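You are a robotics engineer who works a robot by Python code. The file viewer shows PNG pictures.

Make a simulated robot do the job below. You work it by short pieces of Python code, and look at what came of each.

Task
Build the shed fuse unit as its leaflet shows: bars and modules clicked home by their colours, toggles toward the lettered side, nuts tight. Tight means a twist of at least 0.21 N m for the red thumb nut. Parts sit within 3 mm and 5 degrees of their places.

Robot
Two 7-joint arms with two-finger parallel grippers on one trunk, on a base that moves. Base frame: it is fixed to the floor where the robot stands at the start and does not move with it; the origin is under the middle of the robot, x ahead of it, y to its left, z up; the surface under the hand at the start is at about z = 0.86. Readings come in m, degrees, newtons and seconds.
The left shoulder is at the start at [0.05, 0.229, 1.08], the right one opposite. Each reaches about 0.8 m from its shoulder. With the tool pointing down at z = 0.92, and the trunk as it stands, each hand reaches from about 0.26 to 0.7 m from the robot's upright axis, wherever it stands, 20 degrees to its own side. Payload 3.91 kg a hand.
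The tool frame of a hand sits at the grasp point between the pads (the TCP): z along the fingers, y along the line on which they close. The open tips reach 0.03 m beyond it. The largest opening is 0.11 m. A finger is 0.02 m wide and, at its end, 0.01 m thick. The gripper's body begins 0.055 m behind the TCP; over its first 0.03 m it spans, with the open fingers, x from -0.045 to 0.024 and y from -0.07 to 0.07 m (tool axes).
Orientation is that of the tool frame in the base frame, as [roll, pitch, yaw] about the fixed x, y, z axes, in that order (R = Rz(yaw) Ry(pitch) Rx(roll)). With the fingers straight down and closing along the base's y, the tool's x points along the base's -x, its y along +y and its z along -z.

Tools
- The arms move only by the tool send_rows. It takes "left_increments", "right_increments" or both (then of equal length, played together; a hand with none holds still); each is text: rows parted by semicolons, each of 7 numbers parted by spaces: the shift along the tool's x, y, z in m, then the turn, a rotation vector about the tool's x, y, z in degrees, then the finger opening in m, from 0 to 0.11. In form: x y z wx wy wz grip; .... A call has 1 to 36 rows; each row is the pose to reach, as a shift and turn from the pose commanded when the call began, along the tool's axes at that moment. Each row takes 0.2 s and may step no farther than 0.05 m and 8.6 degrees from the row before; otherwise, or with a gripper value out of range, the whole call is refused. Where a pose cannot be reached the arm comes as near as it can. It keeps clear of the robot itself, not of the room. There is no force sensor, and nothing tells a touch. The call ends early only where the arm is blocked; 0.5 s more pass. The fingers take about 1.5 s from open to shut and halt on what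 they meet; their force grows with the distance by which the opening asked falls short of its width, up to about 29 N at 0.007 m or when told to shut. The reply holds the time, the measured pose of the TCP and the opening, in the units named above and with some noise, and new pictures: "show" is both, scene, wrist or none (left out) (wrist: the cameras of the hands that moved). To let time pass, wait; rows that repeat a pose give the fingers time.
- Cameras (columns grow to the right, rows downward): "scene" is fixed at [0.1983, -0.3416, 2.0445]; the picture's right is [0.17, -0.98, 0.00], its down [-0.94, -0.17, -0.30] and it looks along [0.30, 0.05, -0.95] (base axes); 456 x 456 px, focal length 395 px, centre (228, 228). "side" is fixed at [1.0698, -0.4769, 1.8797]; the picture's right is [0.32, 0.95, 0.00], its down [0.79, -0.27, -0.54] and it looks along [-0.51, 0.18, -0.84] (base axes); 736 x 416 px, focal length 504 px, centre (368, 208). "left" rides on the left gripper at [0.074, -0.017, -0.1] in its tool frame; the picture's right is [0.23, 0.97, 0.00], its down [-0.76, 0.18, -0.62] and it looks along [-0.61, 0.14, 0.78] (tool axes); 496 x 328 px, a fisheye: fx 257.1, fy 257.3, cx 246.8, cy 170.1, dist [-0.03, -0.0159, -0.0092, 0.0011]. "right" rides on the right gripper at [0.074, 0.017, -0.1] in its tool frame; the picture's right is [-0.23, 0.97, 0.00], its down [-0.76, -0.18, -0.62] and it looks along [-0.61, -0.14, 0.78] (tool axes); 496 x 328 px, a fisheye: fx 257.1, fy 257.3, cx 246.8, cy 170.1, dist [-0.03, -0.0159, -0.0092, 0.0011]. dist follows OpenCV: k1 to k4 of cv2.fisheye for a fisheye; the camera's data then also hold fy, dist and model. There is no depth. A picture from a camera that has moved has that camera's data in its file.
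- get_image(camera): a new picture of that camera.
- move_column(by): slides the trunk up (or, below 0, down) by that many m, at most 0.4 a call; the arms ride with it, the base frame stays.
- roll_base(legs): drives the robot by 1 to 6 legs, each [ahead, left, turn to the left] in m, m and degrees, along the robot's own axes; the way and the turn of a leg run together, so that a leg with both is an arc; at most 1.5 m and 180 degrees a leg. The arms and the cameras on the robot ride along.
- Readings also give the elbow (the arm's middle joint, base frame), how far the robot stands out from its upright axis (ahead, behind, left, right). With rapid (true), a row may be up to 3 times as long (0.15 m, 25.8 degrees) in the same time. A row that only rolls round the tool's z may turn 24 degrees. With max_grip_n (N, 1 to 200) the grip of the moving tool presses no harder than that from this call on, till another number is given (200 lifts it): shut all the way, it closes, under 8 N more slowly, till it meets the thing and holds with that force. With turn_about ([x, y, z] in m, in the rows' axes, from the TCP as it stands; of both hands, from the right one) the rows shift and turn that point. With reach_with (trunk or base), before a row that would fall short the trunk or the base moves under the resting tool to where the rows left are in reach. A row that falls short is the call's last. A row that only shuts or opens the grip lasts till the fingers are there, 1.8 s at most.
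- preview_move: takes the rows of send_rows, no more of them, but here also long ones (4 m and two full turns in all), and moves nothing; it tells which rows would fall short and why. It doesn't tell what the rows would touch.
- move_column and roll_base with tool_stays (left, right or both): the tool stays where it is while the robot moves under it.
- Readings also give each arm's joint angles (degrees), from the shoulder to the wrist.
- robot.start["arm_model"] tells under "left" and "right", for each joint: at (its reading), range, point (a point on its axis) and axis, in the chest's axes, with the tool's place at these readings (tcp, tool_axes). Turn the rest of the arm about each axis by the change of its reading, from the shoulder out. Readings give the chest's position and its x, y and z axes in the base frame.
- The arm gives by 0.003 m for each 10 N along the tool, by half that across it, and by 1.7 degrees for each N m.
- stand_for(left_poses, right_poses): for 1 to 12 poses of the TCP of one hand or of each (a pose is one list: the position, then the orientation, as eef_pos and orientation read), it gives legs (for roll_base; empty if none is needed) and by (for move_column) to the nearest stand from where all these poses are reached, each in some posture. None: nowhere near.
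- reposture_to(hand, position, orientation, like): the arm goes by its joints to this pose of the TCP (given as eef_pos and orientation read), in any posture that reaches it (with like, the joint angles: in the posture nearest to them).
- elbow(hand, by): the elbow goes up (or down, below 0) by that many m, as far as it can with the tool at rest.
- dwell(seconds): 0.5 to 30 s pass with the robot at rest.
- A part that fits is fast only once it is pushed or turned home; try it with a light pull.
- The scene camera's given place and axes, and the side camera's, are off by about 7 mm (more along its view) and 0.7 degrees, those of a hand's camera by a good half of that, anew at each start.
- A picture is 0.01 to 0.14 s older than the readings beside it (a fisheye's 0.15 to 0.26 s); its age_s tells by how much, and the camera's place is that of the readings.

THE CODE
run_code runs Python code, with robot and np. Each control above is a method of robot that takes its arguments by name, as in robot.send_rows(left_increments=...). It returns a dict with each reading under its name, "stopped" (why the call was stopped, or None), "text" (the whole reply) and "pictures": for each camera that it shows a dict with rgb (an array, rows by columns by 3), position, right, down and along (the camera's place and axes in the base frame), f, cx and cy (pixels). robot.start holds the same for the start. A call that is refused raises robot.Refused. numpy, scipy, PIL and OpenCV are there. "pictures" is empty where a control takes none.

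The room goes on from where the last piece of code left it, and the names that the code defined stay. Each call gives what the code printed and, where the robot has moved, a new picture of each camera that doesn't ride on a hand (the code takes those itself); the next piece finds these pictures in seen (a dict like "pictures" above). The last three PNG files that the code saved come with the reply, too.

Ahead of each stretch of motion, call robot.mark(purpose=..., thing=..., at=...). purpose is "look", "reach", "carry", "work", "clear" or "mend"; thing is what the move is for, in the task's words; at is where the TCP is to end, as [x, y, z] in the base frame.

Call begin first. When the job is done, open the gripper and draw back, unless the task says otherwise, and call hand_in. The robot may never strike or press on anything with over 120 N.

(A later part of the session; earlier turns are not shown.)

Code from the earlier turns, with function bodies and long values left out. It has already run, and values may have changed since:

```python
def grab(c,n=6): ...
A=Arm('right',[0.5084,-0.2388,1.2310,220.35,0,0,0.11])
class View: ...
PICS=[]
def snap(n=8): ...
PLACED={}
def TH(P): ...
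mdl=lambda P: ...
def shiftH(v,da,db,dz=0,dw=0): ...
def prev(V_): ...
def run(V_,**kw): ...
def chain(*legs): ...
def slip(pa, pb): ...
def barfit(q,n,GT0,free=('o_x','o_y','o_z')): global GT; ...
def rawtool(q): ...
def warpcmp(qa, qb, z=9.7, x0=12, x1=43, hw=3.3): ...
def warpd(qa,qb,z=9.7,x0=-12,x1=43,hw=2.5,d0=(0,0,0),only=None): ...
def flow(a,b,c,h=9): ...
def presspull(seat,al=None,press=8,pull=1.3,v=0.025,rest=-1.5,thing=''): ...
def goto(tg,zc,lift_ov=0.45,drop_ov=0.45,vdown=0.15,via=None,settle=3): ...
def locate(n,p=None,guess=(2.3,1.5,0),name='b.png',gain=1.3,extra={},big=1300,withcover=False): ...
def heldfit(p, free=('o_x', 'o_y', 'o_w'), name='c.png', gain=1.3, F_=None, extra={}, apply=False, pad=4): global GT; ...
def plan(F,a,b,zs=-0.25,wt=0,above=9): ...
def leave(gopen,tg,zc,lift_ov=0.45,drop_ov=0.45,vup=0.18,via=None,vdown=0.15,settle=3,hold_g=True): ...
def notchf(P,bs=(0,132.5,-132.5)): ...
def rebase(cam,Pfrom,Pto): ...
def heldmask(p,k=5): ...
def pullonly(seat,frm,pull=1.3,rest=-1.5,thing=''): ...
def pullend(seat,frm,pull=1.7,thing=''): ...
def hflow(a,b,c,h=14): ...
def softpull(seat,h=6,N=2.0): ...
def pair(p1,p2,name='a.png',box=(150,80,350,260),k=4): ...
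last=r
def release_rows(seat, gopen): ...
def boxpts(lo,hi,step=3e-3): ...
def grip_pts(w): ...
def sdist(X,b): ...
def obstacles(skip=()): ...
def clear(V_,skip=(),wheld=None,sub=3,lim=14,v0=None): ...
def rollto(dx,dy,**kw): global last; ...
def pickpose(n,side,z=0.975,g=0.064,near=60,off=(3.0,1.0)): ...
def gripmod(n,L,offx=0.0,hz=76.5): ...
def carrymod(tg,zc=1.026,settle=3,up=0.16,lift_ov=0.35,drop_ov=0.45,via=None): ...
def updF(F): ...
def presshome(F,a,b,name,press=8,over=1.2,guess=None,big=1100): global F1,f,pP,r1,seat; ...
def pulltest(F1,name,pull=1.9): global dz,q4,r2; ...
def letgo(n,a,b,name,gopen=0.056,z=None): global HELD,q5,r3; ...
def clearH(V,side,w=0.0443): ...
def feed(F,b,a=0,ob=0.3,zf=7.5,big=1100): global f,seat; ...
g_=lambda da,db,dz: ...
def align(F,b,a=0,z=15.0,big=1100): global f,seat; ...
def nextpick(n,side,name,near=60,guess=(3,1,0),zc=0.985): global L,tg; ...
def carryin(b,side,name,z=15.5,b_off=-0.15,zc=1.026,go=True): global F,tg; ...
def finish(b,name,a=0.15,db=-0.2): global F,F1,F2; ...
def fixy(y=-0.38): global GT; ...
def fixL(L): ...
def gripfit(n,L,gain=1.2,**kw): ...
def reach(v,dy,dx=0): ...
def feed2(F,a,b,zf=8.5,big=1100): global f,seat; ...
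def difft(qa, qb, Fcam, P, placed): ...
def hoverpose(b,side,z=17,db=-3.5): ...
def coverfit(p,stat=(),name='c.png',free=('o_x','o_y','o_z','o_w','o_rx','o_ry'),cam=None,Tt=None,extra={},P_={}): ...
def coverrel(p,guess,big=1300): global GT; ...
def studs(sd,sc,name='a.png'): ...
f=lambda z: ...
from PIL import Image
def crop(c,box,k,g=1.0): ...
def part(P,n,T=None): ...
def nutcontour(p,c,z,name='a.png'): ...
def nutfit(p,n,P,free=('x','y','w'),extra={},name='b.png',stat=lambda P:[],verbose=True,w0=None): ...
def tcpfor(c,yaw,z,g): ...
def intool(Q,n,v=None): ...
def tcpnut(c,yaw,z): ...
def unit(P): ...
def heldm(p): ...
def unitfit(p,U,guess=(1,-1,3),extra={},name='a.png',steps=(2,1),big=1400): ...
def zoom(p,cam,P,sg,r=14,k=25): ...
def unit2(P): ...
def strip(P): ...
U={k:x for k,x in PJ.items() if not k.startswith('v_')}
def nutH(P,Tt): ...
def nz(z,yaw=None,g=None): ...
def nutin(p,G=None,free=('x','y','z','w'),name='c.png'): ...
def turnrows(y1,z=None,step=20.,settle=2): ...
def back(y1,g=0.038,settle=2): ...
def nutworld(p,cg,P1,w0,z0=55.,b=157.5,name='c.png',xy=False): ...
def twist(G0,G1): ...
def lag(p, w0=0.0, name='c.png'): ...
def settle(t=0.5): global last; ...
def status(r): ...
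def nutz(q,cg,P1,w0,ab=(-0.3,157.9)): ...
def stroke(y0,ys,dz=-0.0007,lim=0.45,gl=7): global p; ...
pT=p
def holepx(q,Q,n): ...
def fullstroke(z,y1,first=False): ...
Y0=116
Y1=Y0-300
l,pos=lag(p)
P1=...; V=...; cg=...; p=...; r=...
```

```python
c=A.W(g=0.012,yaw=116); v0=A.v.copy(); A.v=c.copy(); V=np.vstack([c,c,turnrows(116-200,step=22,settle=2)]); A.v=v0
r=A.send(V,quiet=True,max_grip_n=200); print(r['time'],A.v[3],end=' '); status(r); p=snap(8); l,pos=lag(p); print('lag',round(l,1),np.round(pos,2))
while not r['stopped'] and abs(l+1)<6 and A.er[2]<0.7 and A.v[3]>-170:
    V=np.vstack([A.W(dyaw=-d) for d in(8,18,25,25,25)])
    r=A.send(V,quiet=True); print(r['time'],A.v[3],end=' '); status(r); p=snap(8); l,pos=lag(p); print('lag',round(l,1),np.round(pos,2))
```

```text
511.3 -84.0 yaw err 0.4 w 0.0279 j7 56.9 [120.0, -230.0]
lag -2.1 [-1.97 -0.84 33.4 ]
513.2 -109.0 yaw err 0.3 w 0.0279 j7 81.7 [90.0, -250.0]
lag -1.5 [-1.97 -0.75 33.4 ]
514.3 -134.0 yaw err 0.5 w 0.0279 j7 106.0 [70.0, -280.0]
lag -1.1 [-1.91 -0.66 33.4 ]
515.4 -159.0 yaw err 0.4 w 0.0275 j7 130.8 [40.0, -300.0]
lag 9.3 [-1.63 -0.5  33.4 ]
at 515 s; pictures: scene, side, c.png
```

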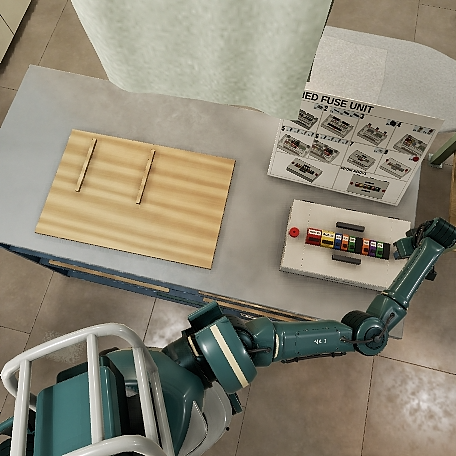

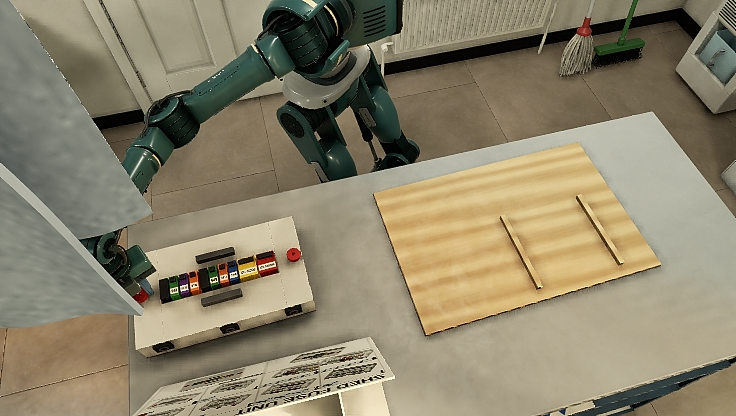

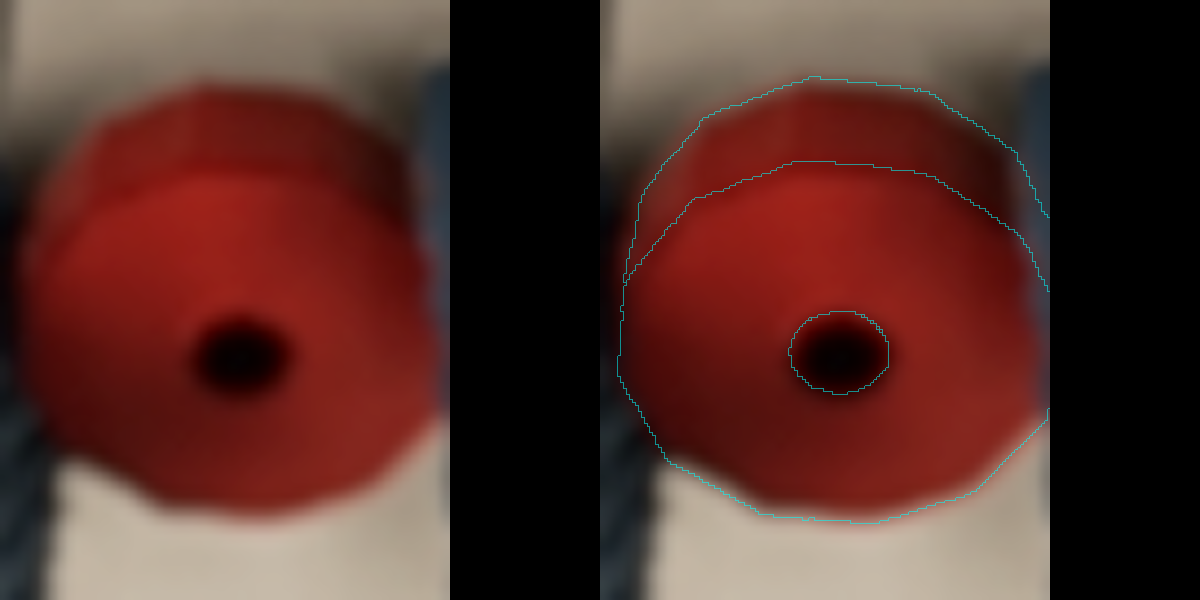

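```python
HELD='nutR'
for q in PICS[-3:]:
    print(q['cmd'][3],q['w']); P1,cg,Tt=unitfit(q,U,guess=(1,2,3),steps=(3,2,1,1))
HELD=None
Image.fromarray(np.hstack([crop(q,(200,115,290,190),5,1.3) for q in (pT,PICS[-2],PICS[-1])])).save('b.png')
print(last['text'])
```

```text
-109.0 0.0279
it 6 last 0.07 rms [0.0162] v_h_0=-0.61(0.11) v_h_1=-3.88(0.16) v_h_2=-0.88(0.05) v_h_3=-0.61(0.05) v_h_4=0.23(0.03) v_h_5=-0.24(0.02)
it 5 last 0.03 rms [0.0162] v_h_0=-0.58(0.11) v_h_1=-3.87(0.16) v_h_2=-0.88(0.05) v_h_3=-0.61(0.05) v_h_4=0.22(0.03) v_h_5=-0.24(0.02)
tool - cmd mm [-0.28 -0.15  2.15] deg [ 0.53 -0.31  0.33]
nut in housing [  -0.55 -157.63   53.17]
-134.0 0.0279
it 8 last 0.12 rms [0.0118] v_h_0=-2.85(0.05) v_h_1=-2.90(0.07) v_h_2=1.11(0.05) v_h_3=-0.09(0.02) v_h_4=1.08(0.02) v_h_5=-0.75(0.02)
it 4 last 0.06 rms [0.0119] v_h_0=-2.91(0.05) v_h_1=-2.95(0.07) v_h_2=1.14(0.05) v_h_3=-0.09(0.02) v_h_4=1.10(0.01) v_h_5=-0.74(0.02)
tool - cmd mm [0.05 0.89 0.39] deg [0.38 0.14 1.26]
nut in housing [  -0.04 -157.2    51.39]
-159.0 0.0275
it 8 last 0.45 rms [0.0197] v_h_0=-4.17(0.06) v_h_1=-1.92(0.06) v_h_2=2.25(0.06) v_h_3=0.35(0.02) v_h_4=1.66(0.02) v_h_5=-0.72(0.02)
it 8 last 0.25 rms [0.0193] v_h_0=-3.62(0.06) v_h_1=-1.46(0.06) v_h_2=2.05(0.06) v_h_3=0.44(0.02) v_h_4=1.47(0.02) v_h_5=-0.88(0.01)
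tool - cmd mm [ 0.44  1.63 -0.16] deg [0.54 0.53 1.61]
nut in housing [   0.31 -157.05   50.83]
time: 515.4
left_eef_pos: [0.1461, 0.3536, 1.2707]
left_orientation: [-179.8, -0.2, -104.7]
left_width: 0.1101
left_joint angles: [139.2, 51.1, -114.0, 80.7, -62.8, 110.2, -116.9]
left_elbow: [-0.1207, 0.2791, 1.3463]
right_eef_pos: [0.541, -0.7862, 0.9514]
right_orientation: [-179.9, 0.0, -158.6]
right_width: 0.0275
right_joint angles: [118.5, 123.2, -96.3, 55.5, -112.9, 95.7, 130.8]
right_elbow: [0.2839, -0.6309, 1.1162]
right joints allow a turn about the tool's z of: [40.0, -300.0]
trunk travel left (down, up): [-0.415, 0.088]
robot x, y, heading: [0.0276, -0.1969, 40.2]
stands out: [0.498, 0.295, 0.526, 0.845]
chest position: [0.0267, -0.1959, 1.1942]
chest axes: [[0.7635, 0.6458, 0.0], [-0.6458, 0.7635, 0.0004], [0.0003, -0.0003, 1.0]]
at 515 s; pictures: a.png, b.png
```

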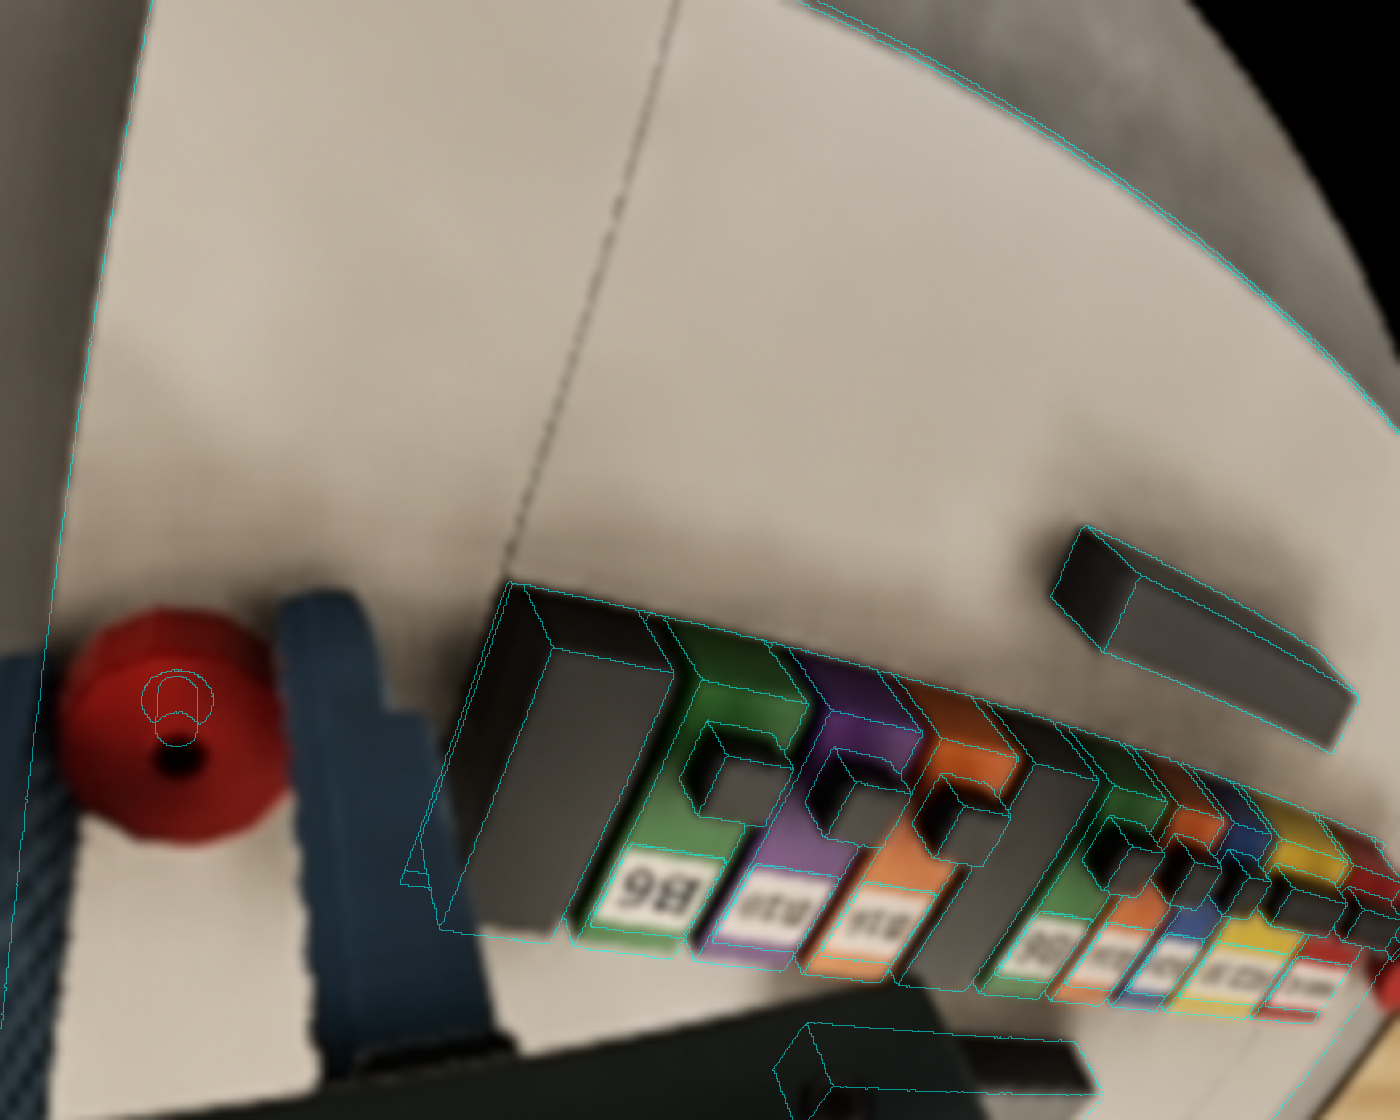

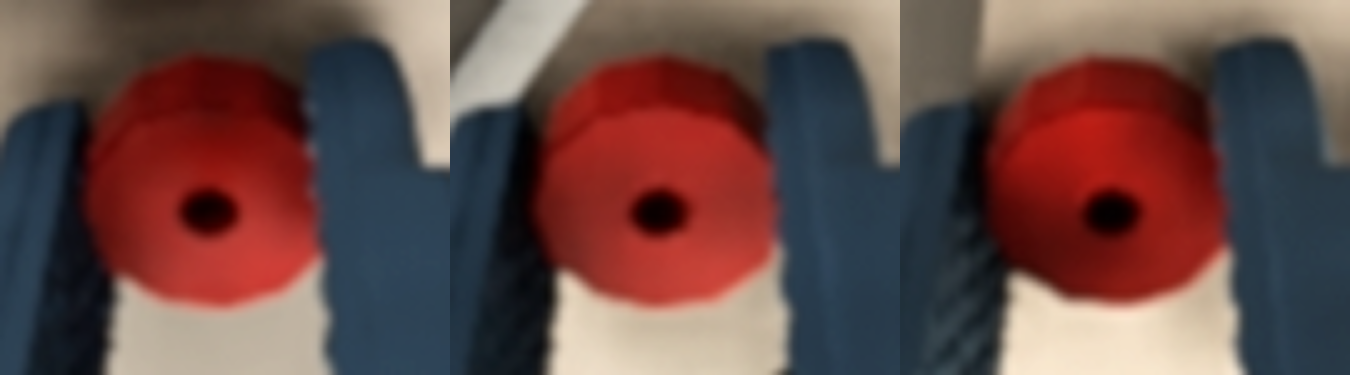

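```python
print(np.round(A.v,4),last['time'])
robot.mark(purpose='work',thing='second red thumb nut',at=list(np.round(A.v[:3],4)))
V=np.vstack([A.W(dyaw=-d) for d in(2,4,5,5,5,5)])
r=A.send(V); status(r); p=snap(12); l,pos=lag(p); print('lag',round(l,1),np.round(pos,2)); pT2=p
HELD='nutR'; P1,cg,Tt=unitfit(p,U,guess=(0.5,1.5,0),steps=(3,2,1,1)); HELD=None
```

```text
[   0.5399   -0.7906    0.9484 -159.        0.        0.        0.012 ] 515.4
t 516.7 cmd [   0.5399   -0.7906    0.9484 -164.        0.        0.        0.012 ] err mm [1.2 4.6 3.1] deg [-0.37  0.21  0.1 ] w 0.0269 
   q [119.8, 123.3, -95.8, 55.9, -114.7, 96.6, 136.0] elb [0.2877, -0.633, 1.1139] chest z 1.1923
yaw err 0.1 w 0.0269 j7 136.0 [40.0, -310.0]
lag -11.8 [-1.26 -0.43 33.4 ]
it 7 last 0.08 rms [0.0211] v_h_0=-0.53(0.06) v_h_1=1.91(0.05) v_h_2=-0.16(0.05) v_h_3=0.63(0.02) v_h_4=0.42(0.02) v_h_5=-0.39(0.01)
it 8 last 0.18 rms [0.0211] v_h_0=-0.45(0.06) v_h_1=1.66(0.05) v_h_2=-0.25(0.05) v_h_3=0.52(0.02) v_h_4=0.39(0.02) v_h_5=-0.40(0.01)
tool - cmd mm [0.73 1.96 0.48] deg [0.03 0.53 0.55]
nut in housing [   0.61 -157.18   51.47]
at 517 s; pictures: scene, side, c.png, a.png
```

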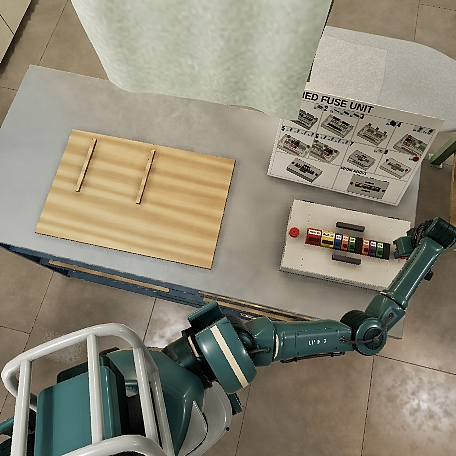

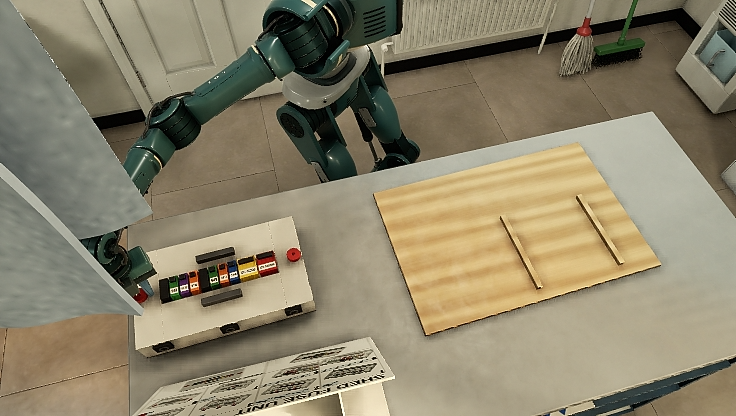

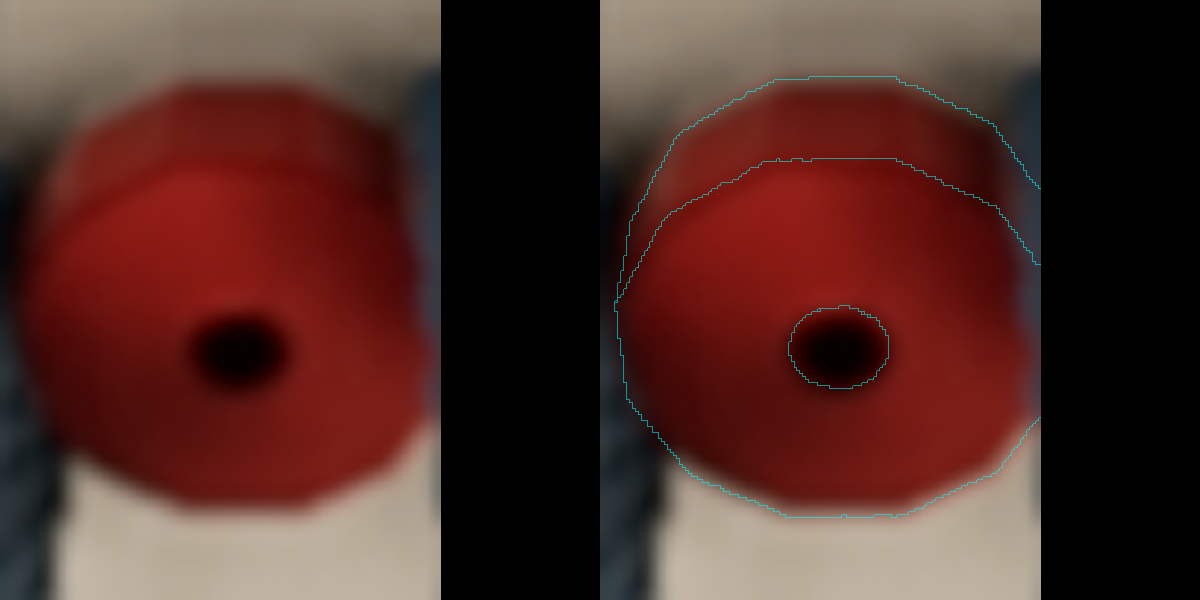

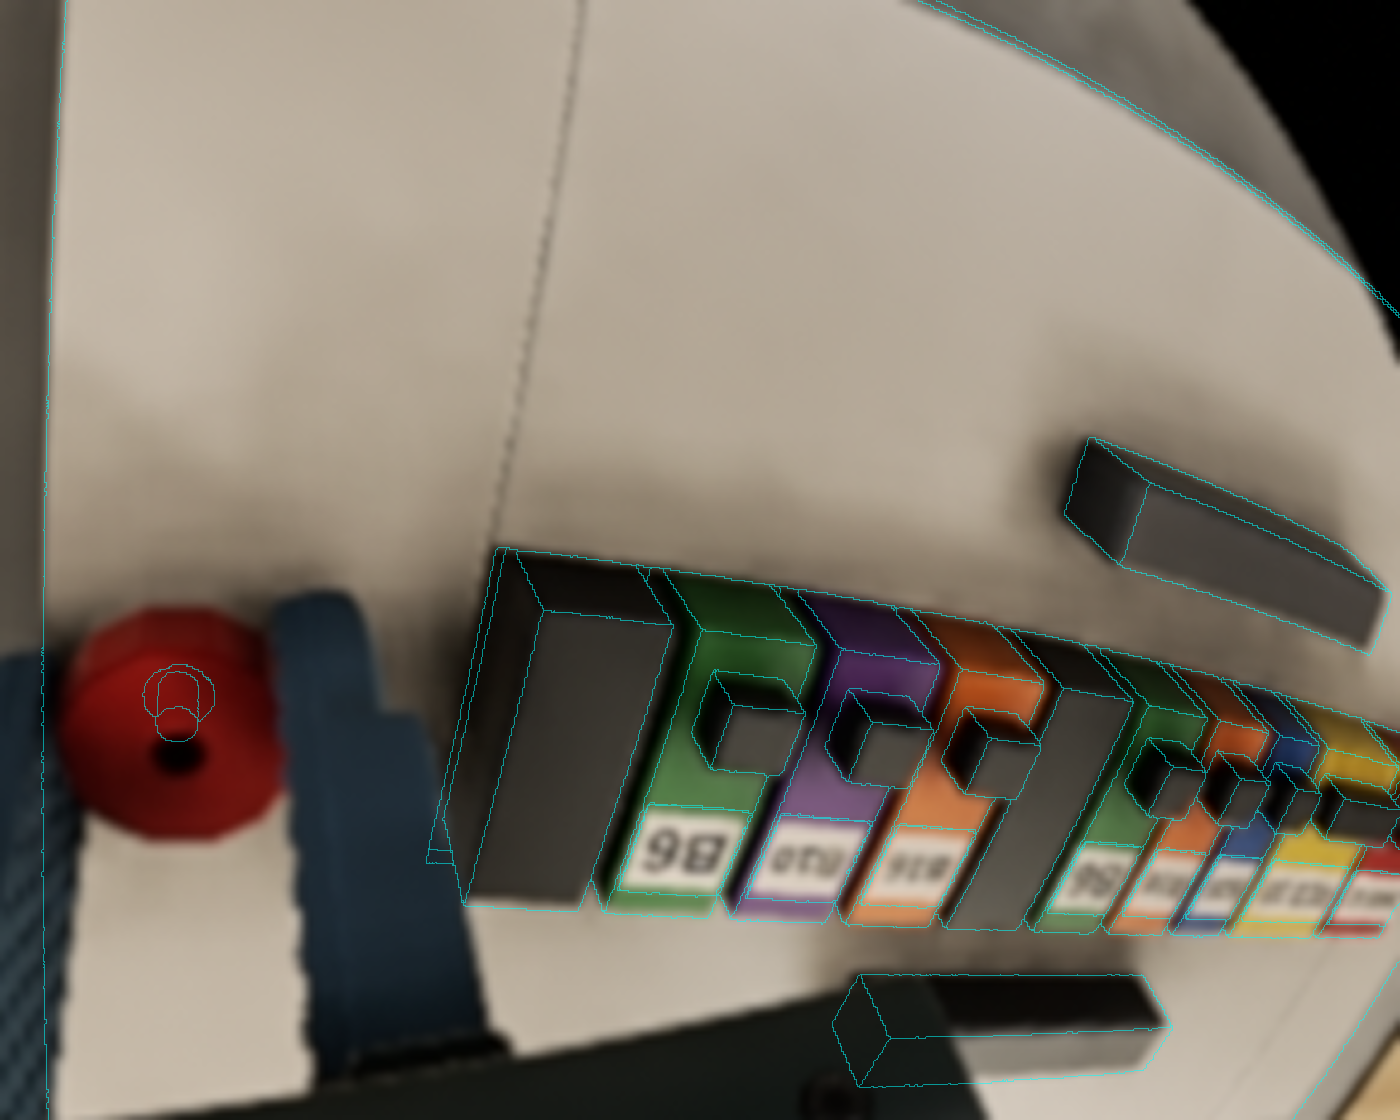

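```python
v0=A.v.copy(); o=A.W(g=0.036); A.v=o.copy(); V=turnrows(-115.8,step=22,settle=0); A.v=v0
c=V[-1].copy(); c[6]=0.012
r=A.send(np.vstack([o,V,c,c,c]),max_grip_n=200); status(r); p=snap(12); l,pos=lag(p); print('lag',round(l,1),np.round(pos,2)); pA2=p
V=np.vstack([A.W(dyaw=-d) for d in(4,9,13,16,16,16,16)])
r=A.send(V); status(r); p=snap(12); l,pos=lag(p); print('lag',round(l,1),np.round(pos,2)); pT2=p
Image.fromarray(np.hstack([crop(q,(200,115,290,190),5,1.3) for q in (pT,pA2,pT2)])).save('b.png')
```

```text
t 519.5 cmd [   0.5399   -0.7906    0.9484 -115.8       0.        0.        0.012 ] err mm [1.8 4.6 3.9] deg [-0.4  -0.14  0.3 ] w 0.0272 
   q [115.7, 123.2, -96.9, 56.1, -110.1, 94.1, 88.6] elb [0.2809, -0.6345, 1.1253] chest z 1.1942
yaw err 0.3 w 0.0272 j7 88.6 [90.0, -260.0]
lag -2.6 [-0.78 -0.48 33.4 ]
t 521.4 cmd [   0.5399   -0.7906    0.9484 -131.8       0.        0.        0.012 ] err mm [2.2 4.9 3.9] deg [-0.42 -0.03  0.9 ] w 0.0258 
   q [117.3, 123.1, -96.6, 55.8, -111.8, 95.1, 103.8] elb [0.2849, -0.6334, 1.1232] chest z 1.1937
yaw err 0.9 w 0.0258 j7 103.8 [70.0, -270.0]
lag 4.0 [-0.34 -0.36 33.4 ]
at 521 s; pictures: scene, side, c.png, b.png
```

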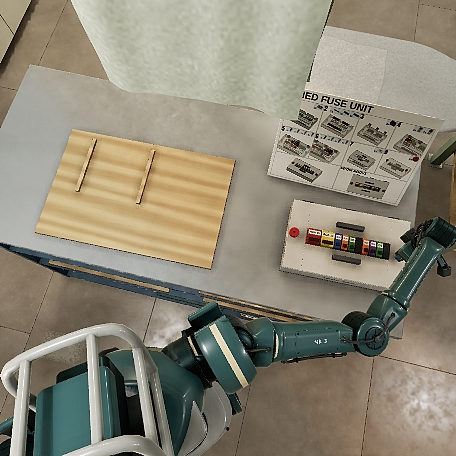

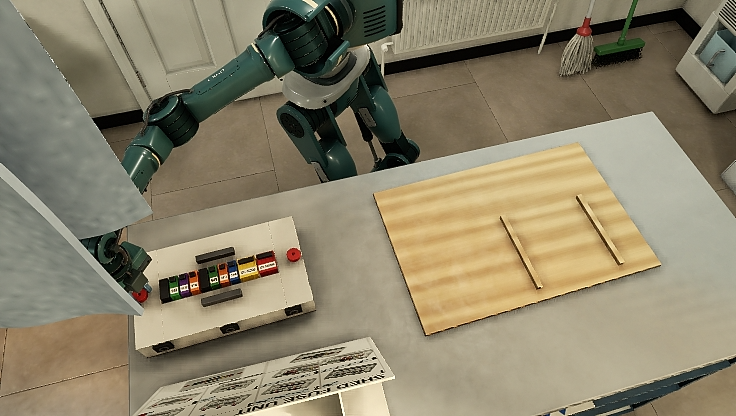

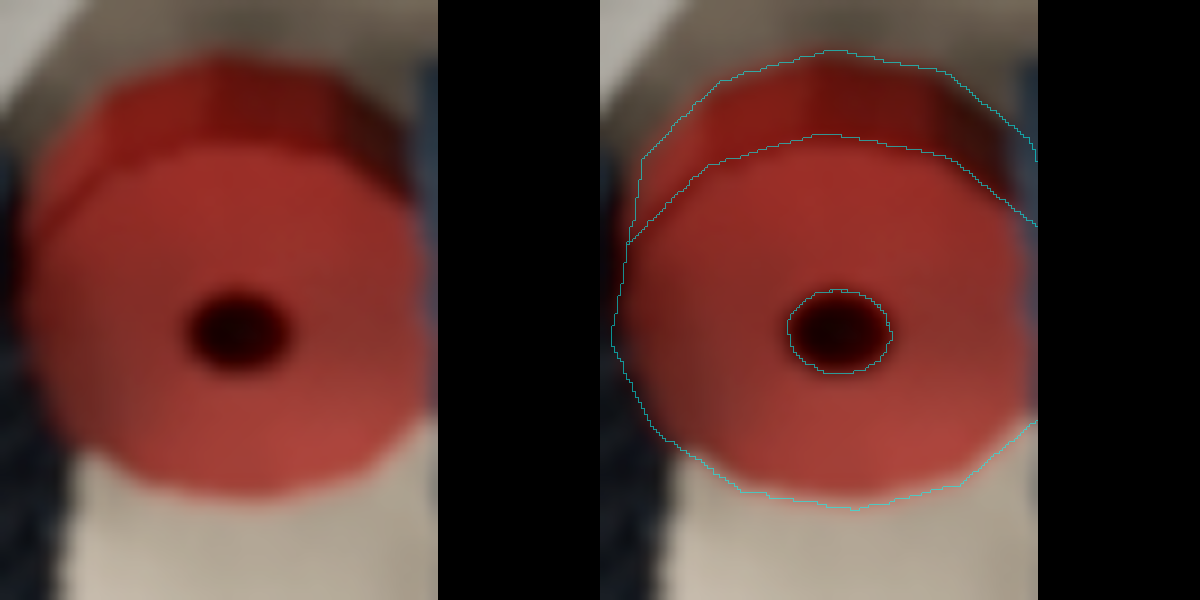

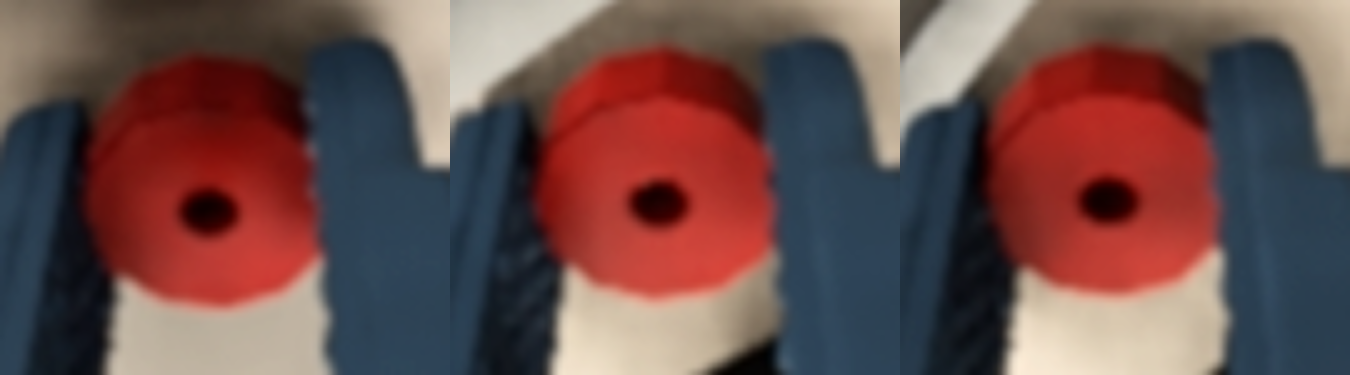

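```python
HELD='nutR'; P1,cg,Tt=unitfit(p,U,guess=(0.5,1.5,1),steps=(3,2,1,1)); HELD=None
robot.mark(purpose='clear',thing='second red thumb nut',at=[0.54,-0.79,1.0])
o=A.W(g=0.038); r=A.send(np.vstack([o,o,o])); status(r); p=snap(12)
P1,cg,Tt=unitfit(p,U,guess=(0.5,1.5,1),steps=(3,2,1,1))
H5,Qn=nutworld(p,cg,P1,(-131.8-90+4)%30,z0=52,b=-157.5)
```

```text
it 8 last 0.05 rms [0.0132] v_h_0=-2.22(0.06) v_h_1=0.18(0.07) v_h_2=-0.99(0.05) v_h_3=-0.05(0.02) v_h_4=0.88(0.02) v_h_5=-0.60(0.02)
it 5 last 0.05 rms [0.0132] v_h_0=-2.18(0.06) v_h_1=0.08(0.07) v_h_2=-1.01(0.05) v_h_3=-0.09(0.02) v_h_4=0.86(0.02) v_h_5=-0.60(0.02)
tool - cmd mm [0.3  1.12 1.95] deg [0.29 0.11 1.01]
nut in housing [   0.19 -156.97   52.95]
t 522.4 cmd [   0.5399   -0.7906    0.9484 -131.8       0.        0.        0.038 ] err mm [2.6 4.5 2.5] deg [-0.36  0.05  0.3 ] w 0.0379 
   q [117.3, 123.2, -96.8, 55.9, -111.8, 95.0, 104.3] elb [0.2848, -0.6312, 1.1215] chest z 1.1937
yaw err 0.3 w 0.0379 j7 104.3 [70.0, -270.0]
it 8 last 0.24 rms [0.0155] v_h_0=-0.99(0.05) v_h_1=-0.80(0.07) v_h_2=-0.29(0.05) v_h_3=-0.09(0.02) v_h_4=0.41(0.02) v_h_5=-0.16(0.01)
it 2 last 0.05 rms [0.0154] v_h_0=-0.99(0.05) v_h_1=-0.87(0.07) v_h_2=-0.31(0.05) v_h_3=-0.11(0.02) v_h_4=0.41(0.02) v_h_5=-0.16(0.01)
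tool - cmd mm [-0.    1.07  0.85] deg [0.24 0.04 0.38]
it 4 last 0.04 rms [0.0175] nutL_x=541.43(0.17) nutL_y=-788.99(0.13) nutL_z=51.90(0.29) nutL_w=26.00(1.77)
nut in housing [   0.03 -157.45   51.9 ] flats at 26.0 hand flats 18.2
at 522 s; pictures: scene, side, a.png, c.png
```

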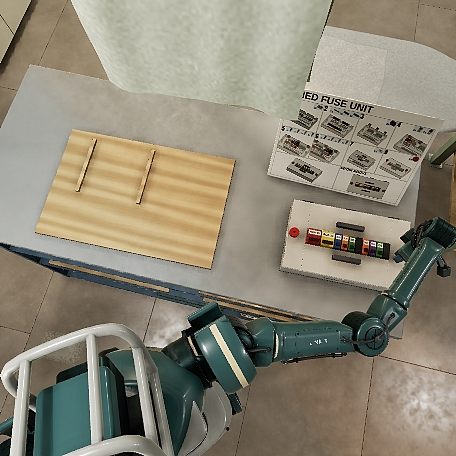

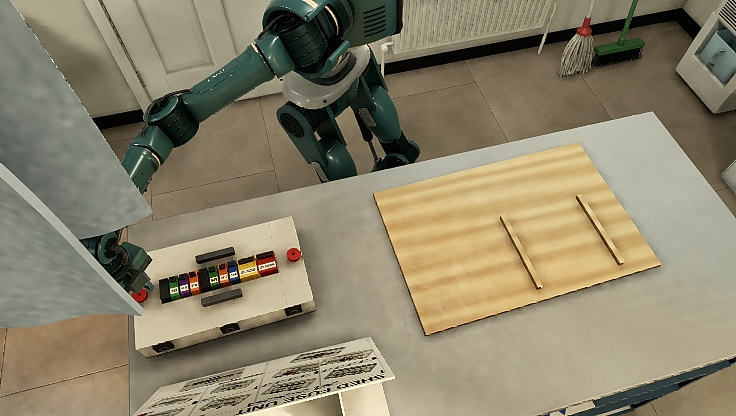

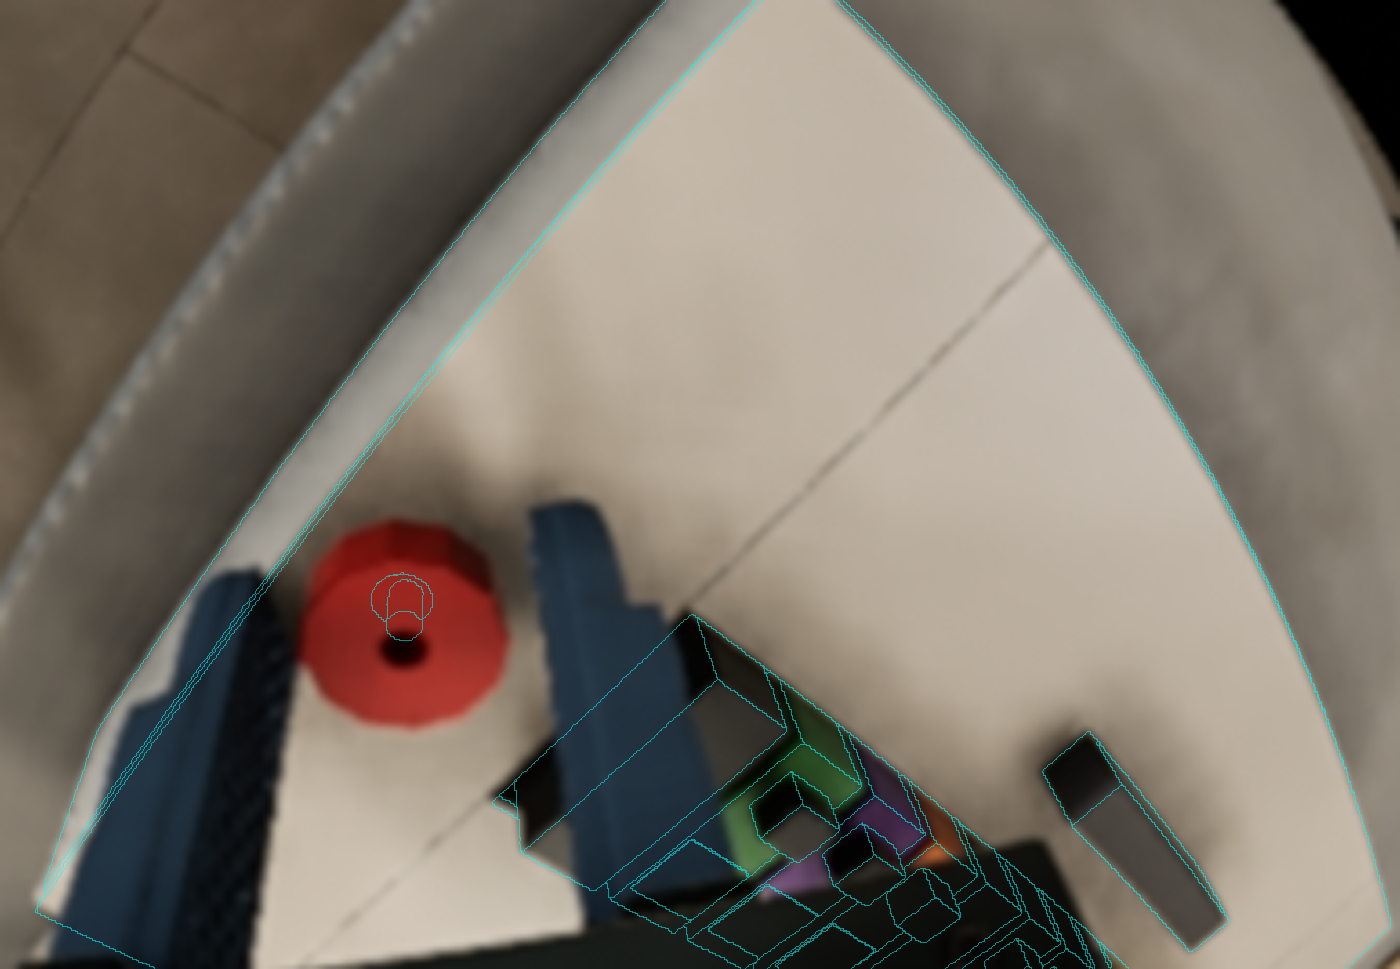

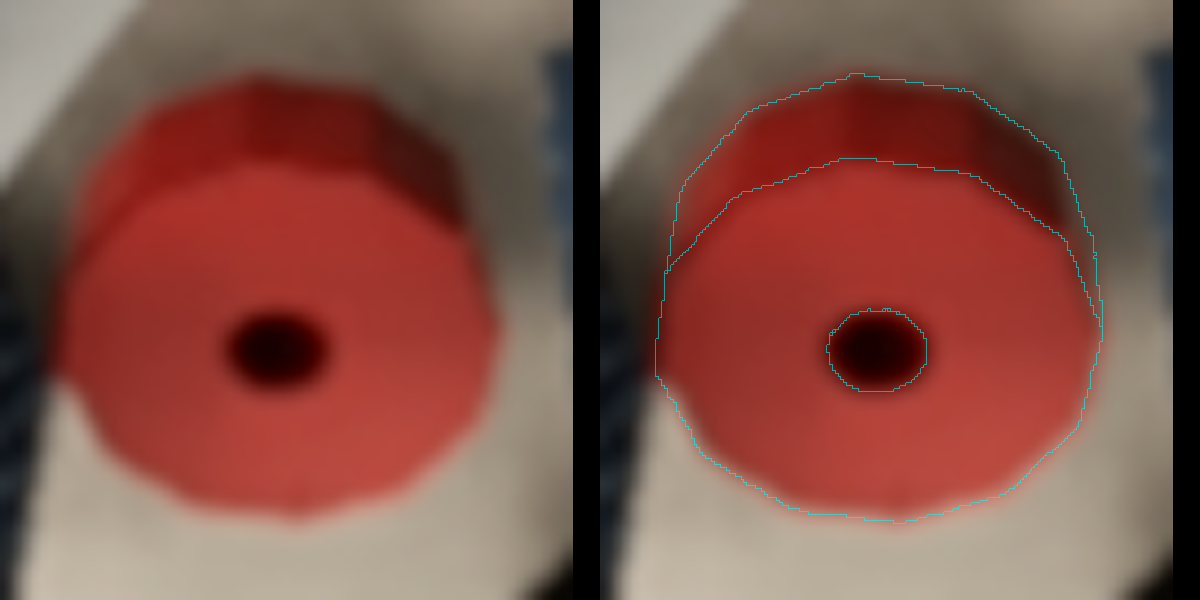

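```python
PLACED['nutR']=(0,-157.5,52,0)
tg=A.W(p=(0.33,-0.74,1.10),g=0.11)
V=A.traj([(A.W(z=1.0),0.15),(tg,0.2,0.2)]); V=np.vstack([V]+[V[-1]]*2); clear(V); ok=prev(V); print(np.round(V[:5],3))
if ok:
    robot.mark(purpose='clear',thing='shed fuse unit',at=[0.33,-0.74,1.10])
    r=run(V)
    sd=grab('side',10); sc=grab('scene',10); p=snap(10)
    Image.fromarray(crop(sd,(120,205,330,370),6)).save('a.png')
    Image.fromarray(crop(sc,(260,85,450,300),6)).save('b.png')
    Image.fromarray(crop(p,(0,0,496,328),2.8,1.1)).save('c.png')
```

```text
P:cover/finger 0.7@0.0; P:nutR/finger 4.6@0.0; H:wallR/finger 7.1@0.0; H:post-1/finger 13.9@0.0
13 rows: right hand would fall short: row 9, 10, 11, 12, 13 (row 9: joint 2, 6 at its end (1 is at the shoulder); short by 0.037 m and 0.0 degrees; another posture of the arm reaches the last pose; with reach_with the robot looks for a place from which the rows are in reach)
[[   0.54    -0.791    0.955 -131.8      0.       0.       0.038]
 [   0.54    -0.791    0.976 -131.8      0.       0.       0.038]
 [   0.54    -0.791    0.995 -131.8      0.       0.       0.038]
 [   0.528   -0.788    1.006 -131.8      0.       0.       0.042]
 [   0.5     -0.781    1.019 -131.8      0.       0.       0.052]]
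at 522 s; pictures: scene, side
```

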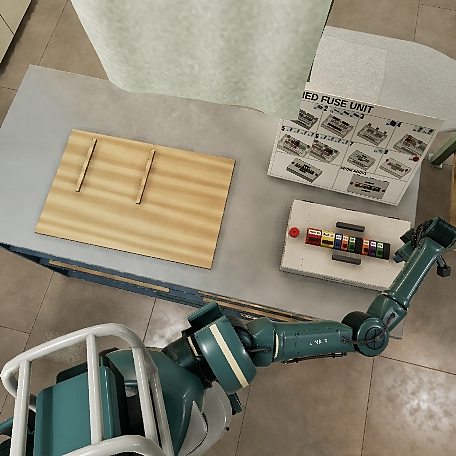

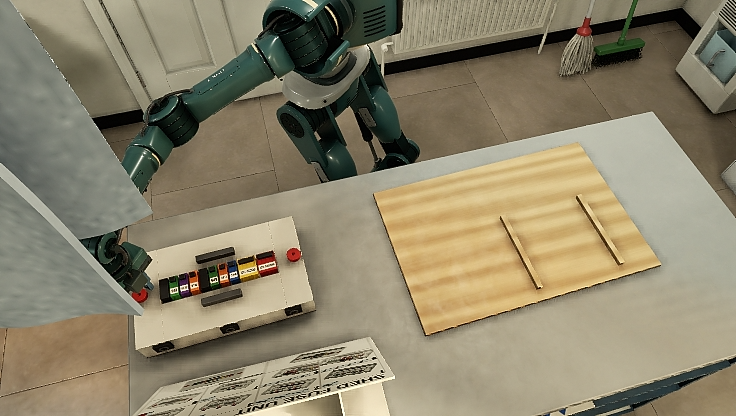

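```python
for pt in[(0.40,-0.76,1.08),(0.42,-0.74,1.08),(0.43,-0.72,1.08),(0.45,-0.74,1.08),(0.48,-0.76,1.08)]:
    tg=A.W(p=pt,g=0.11)
    V=A.traj([(A.W(z=1.0),0.15),(tg,0.2,0.2)]); V=np.vstack([V]+[V[-1]]*2); print(pt,end=' '); ok=prev(V)
    if ok: break
if ok:
    clear(V)
    robot.mark(purpose='clear',thing='shed fuse unit',at=list(pt))
    r=run(V)
    sd=grab('side',10); sc=grab('scene',10); p=snap(10)
    Image.fromarray(crop(sd,(120,205,330,370),6)).save('a.png')
    Image.fromarray(crop(sc,(260,85,450,300),6)).save('b.png')
    Image.fromarray(crop(p,(0,0,496,328),2.8,1.1)).save('c.png')
```

```text
(0.4, -0.76, 1.08) 12 rows: every row is in reach
P:cover/finger 0.7@0.0; P:nutR/finger 4.6@0.0; H:wallR/finger 7.1@0.0; H:post-1/finger 13.9@0.0
t 525.1 cmd [   0.4    -0.76    1.08 -131.8     0.      0.      0.11] err mm [1.8 3.  2.1] deg [-0.48 -0.24  0.3 ] w 0.11 
   q [98.0, 146.8, -72.7, 89.0, -98.0, 111.1, 111.3] elb [0.1443, -0.6397, 1.1631] chest z 1.1928
at 525 s; pictures: scene, side, a.png, b.png, c.png
```

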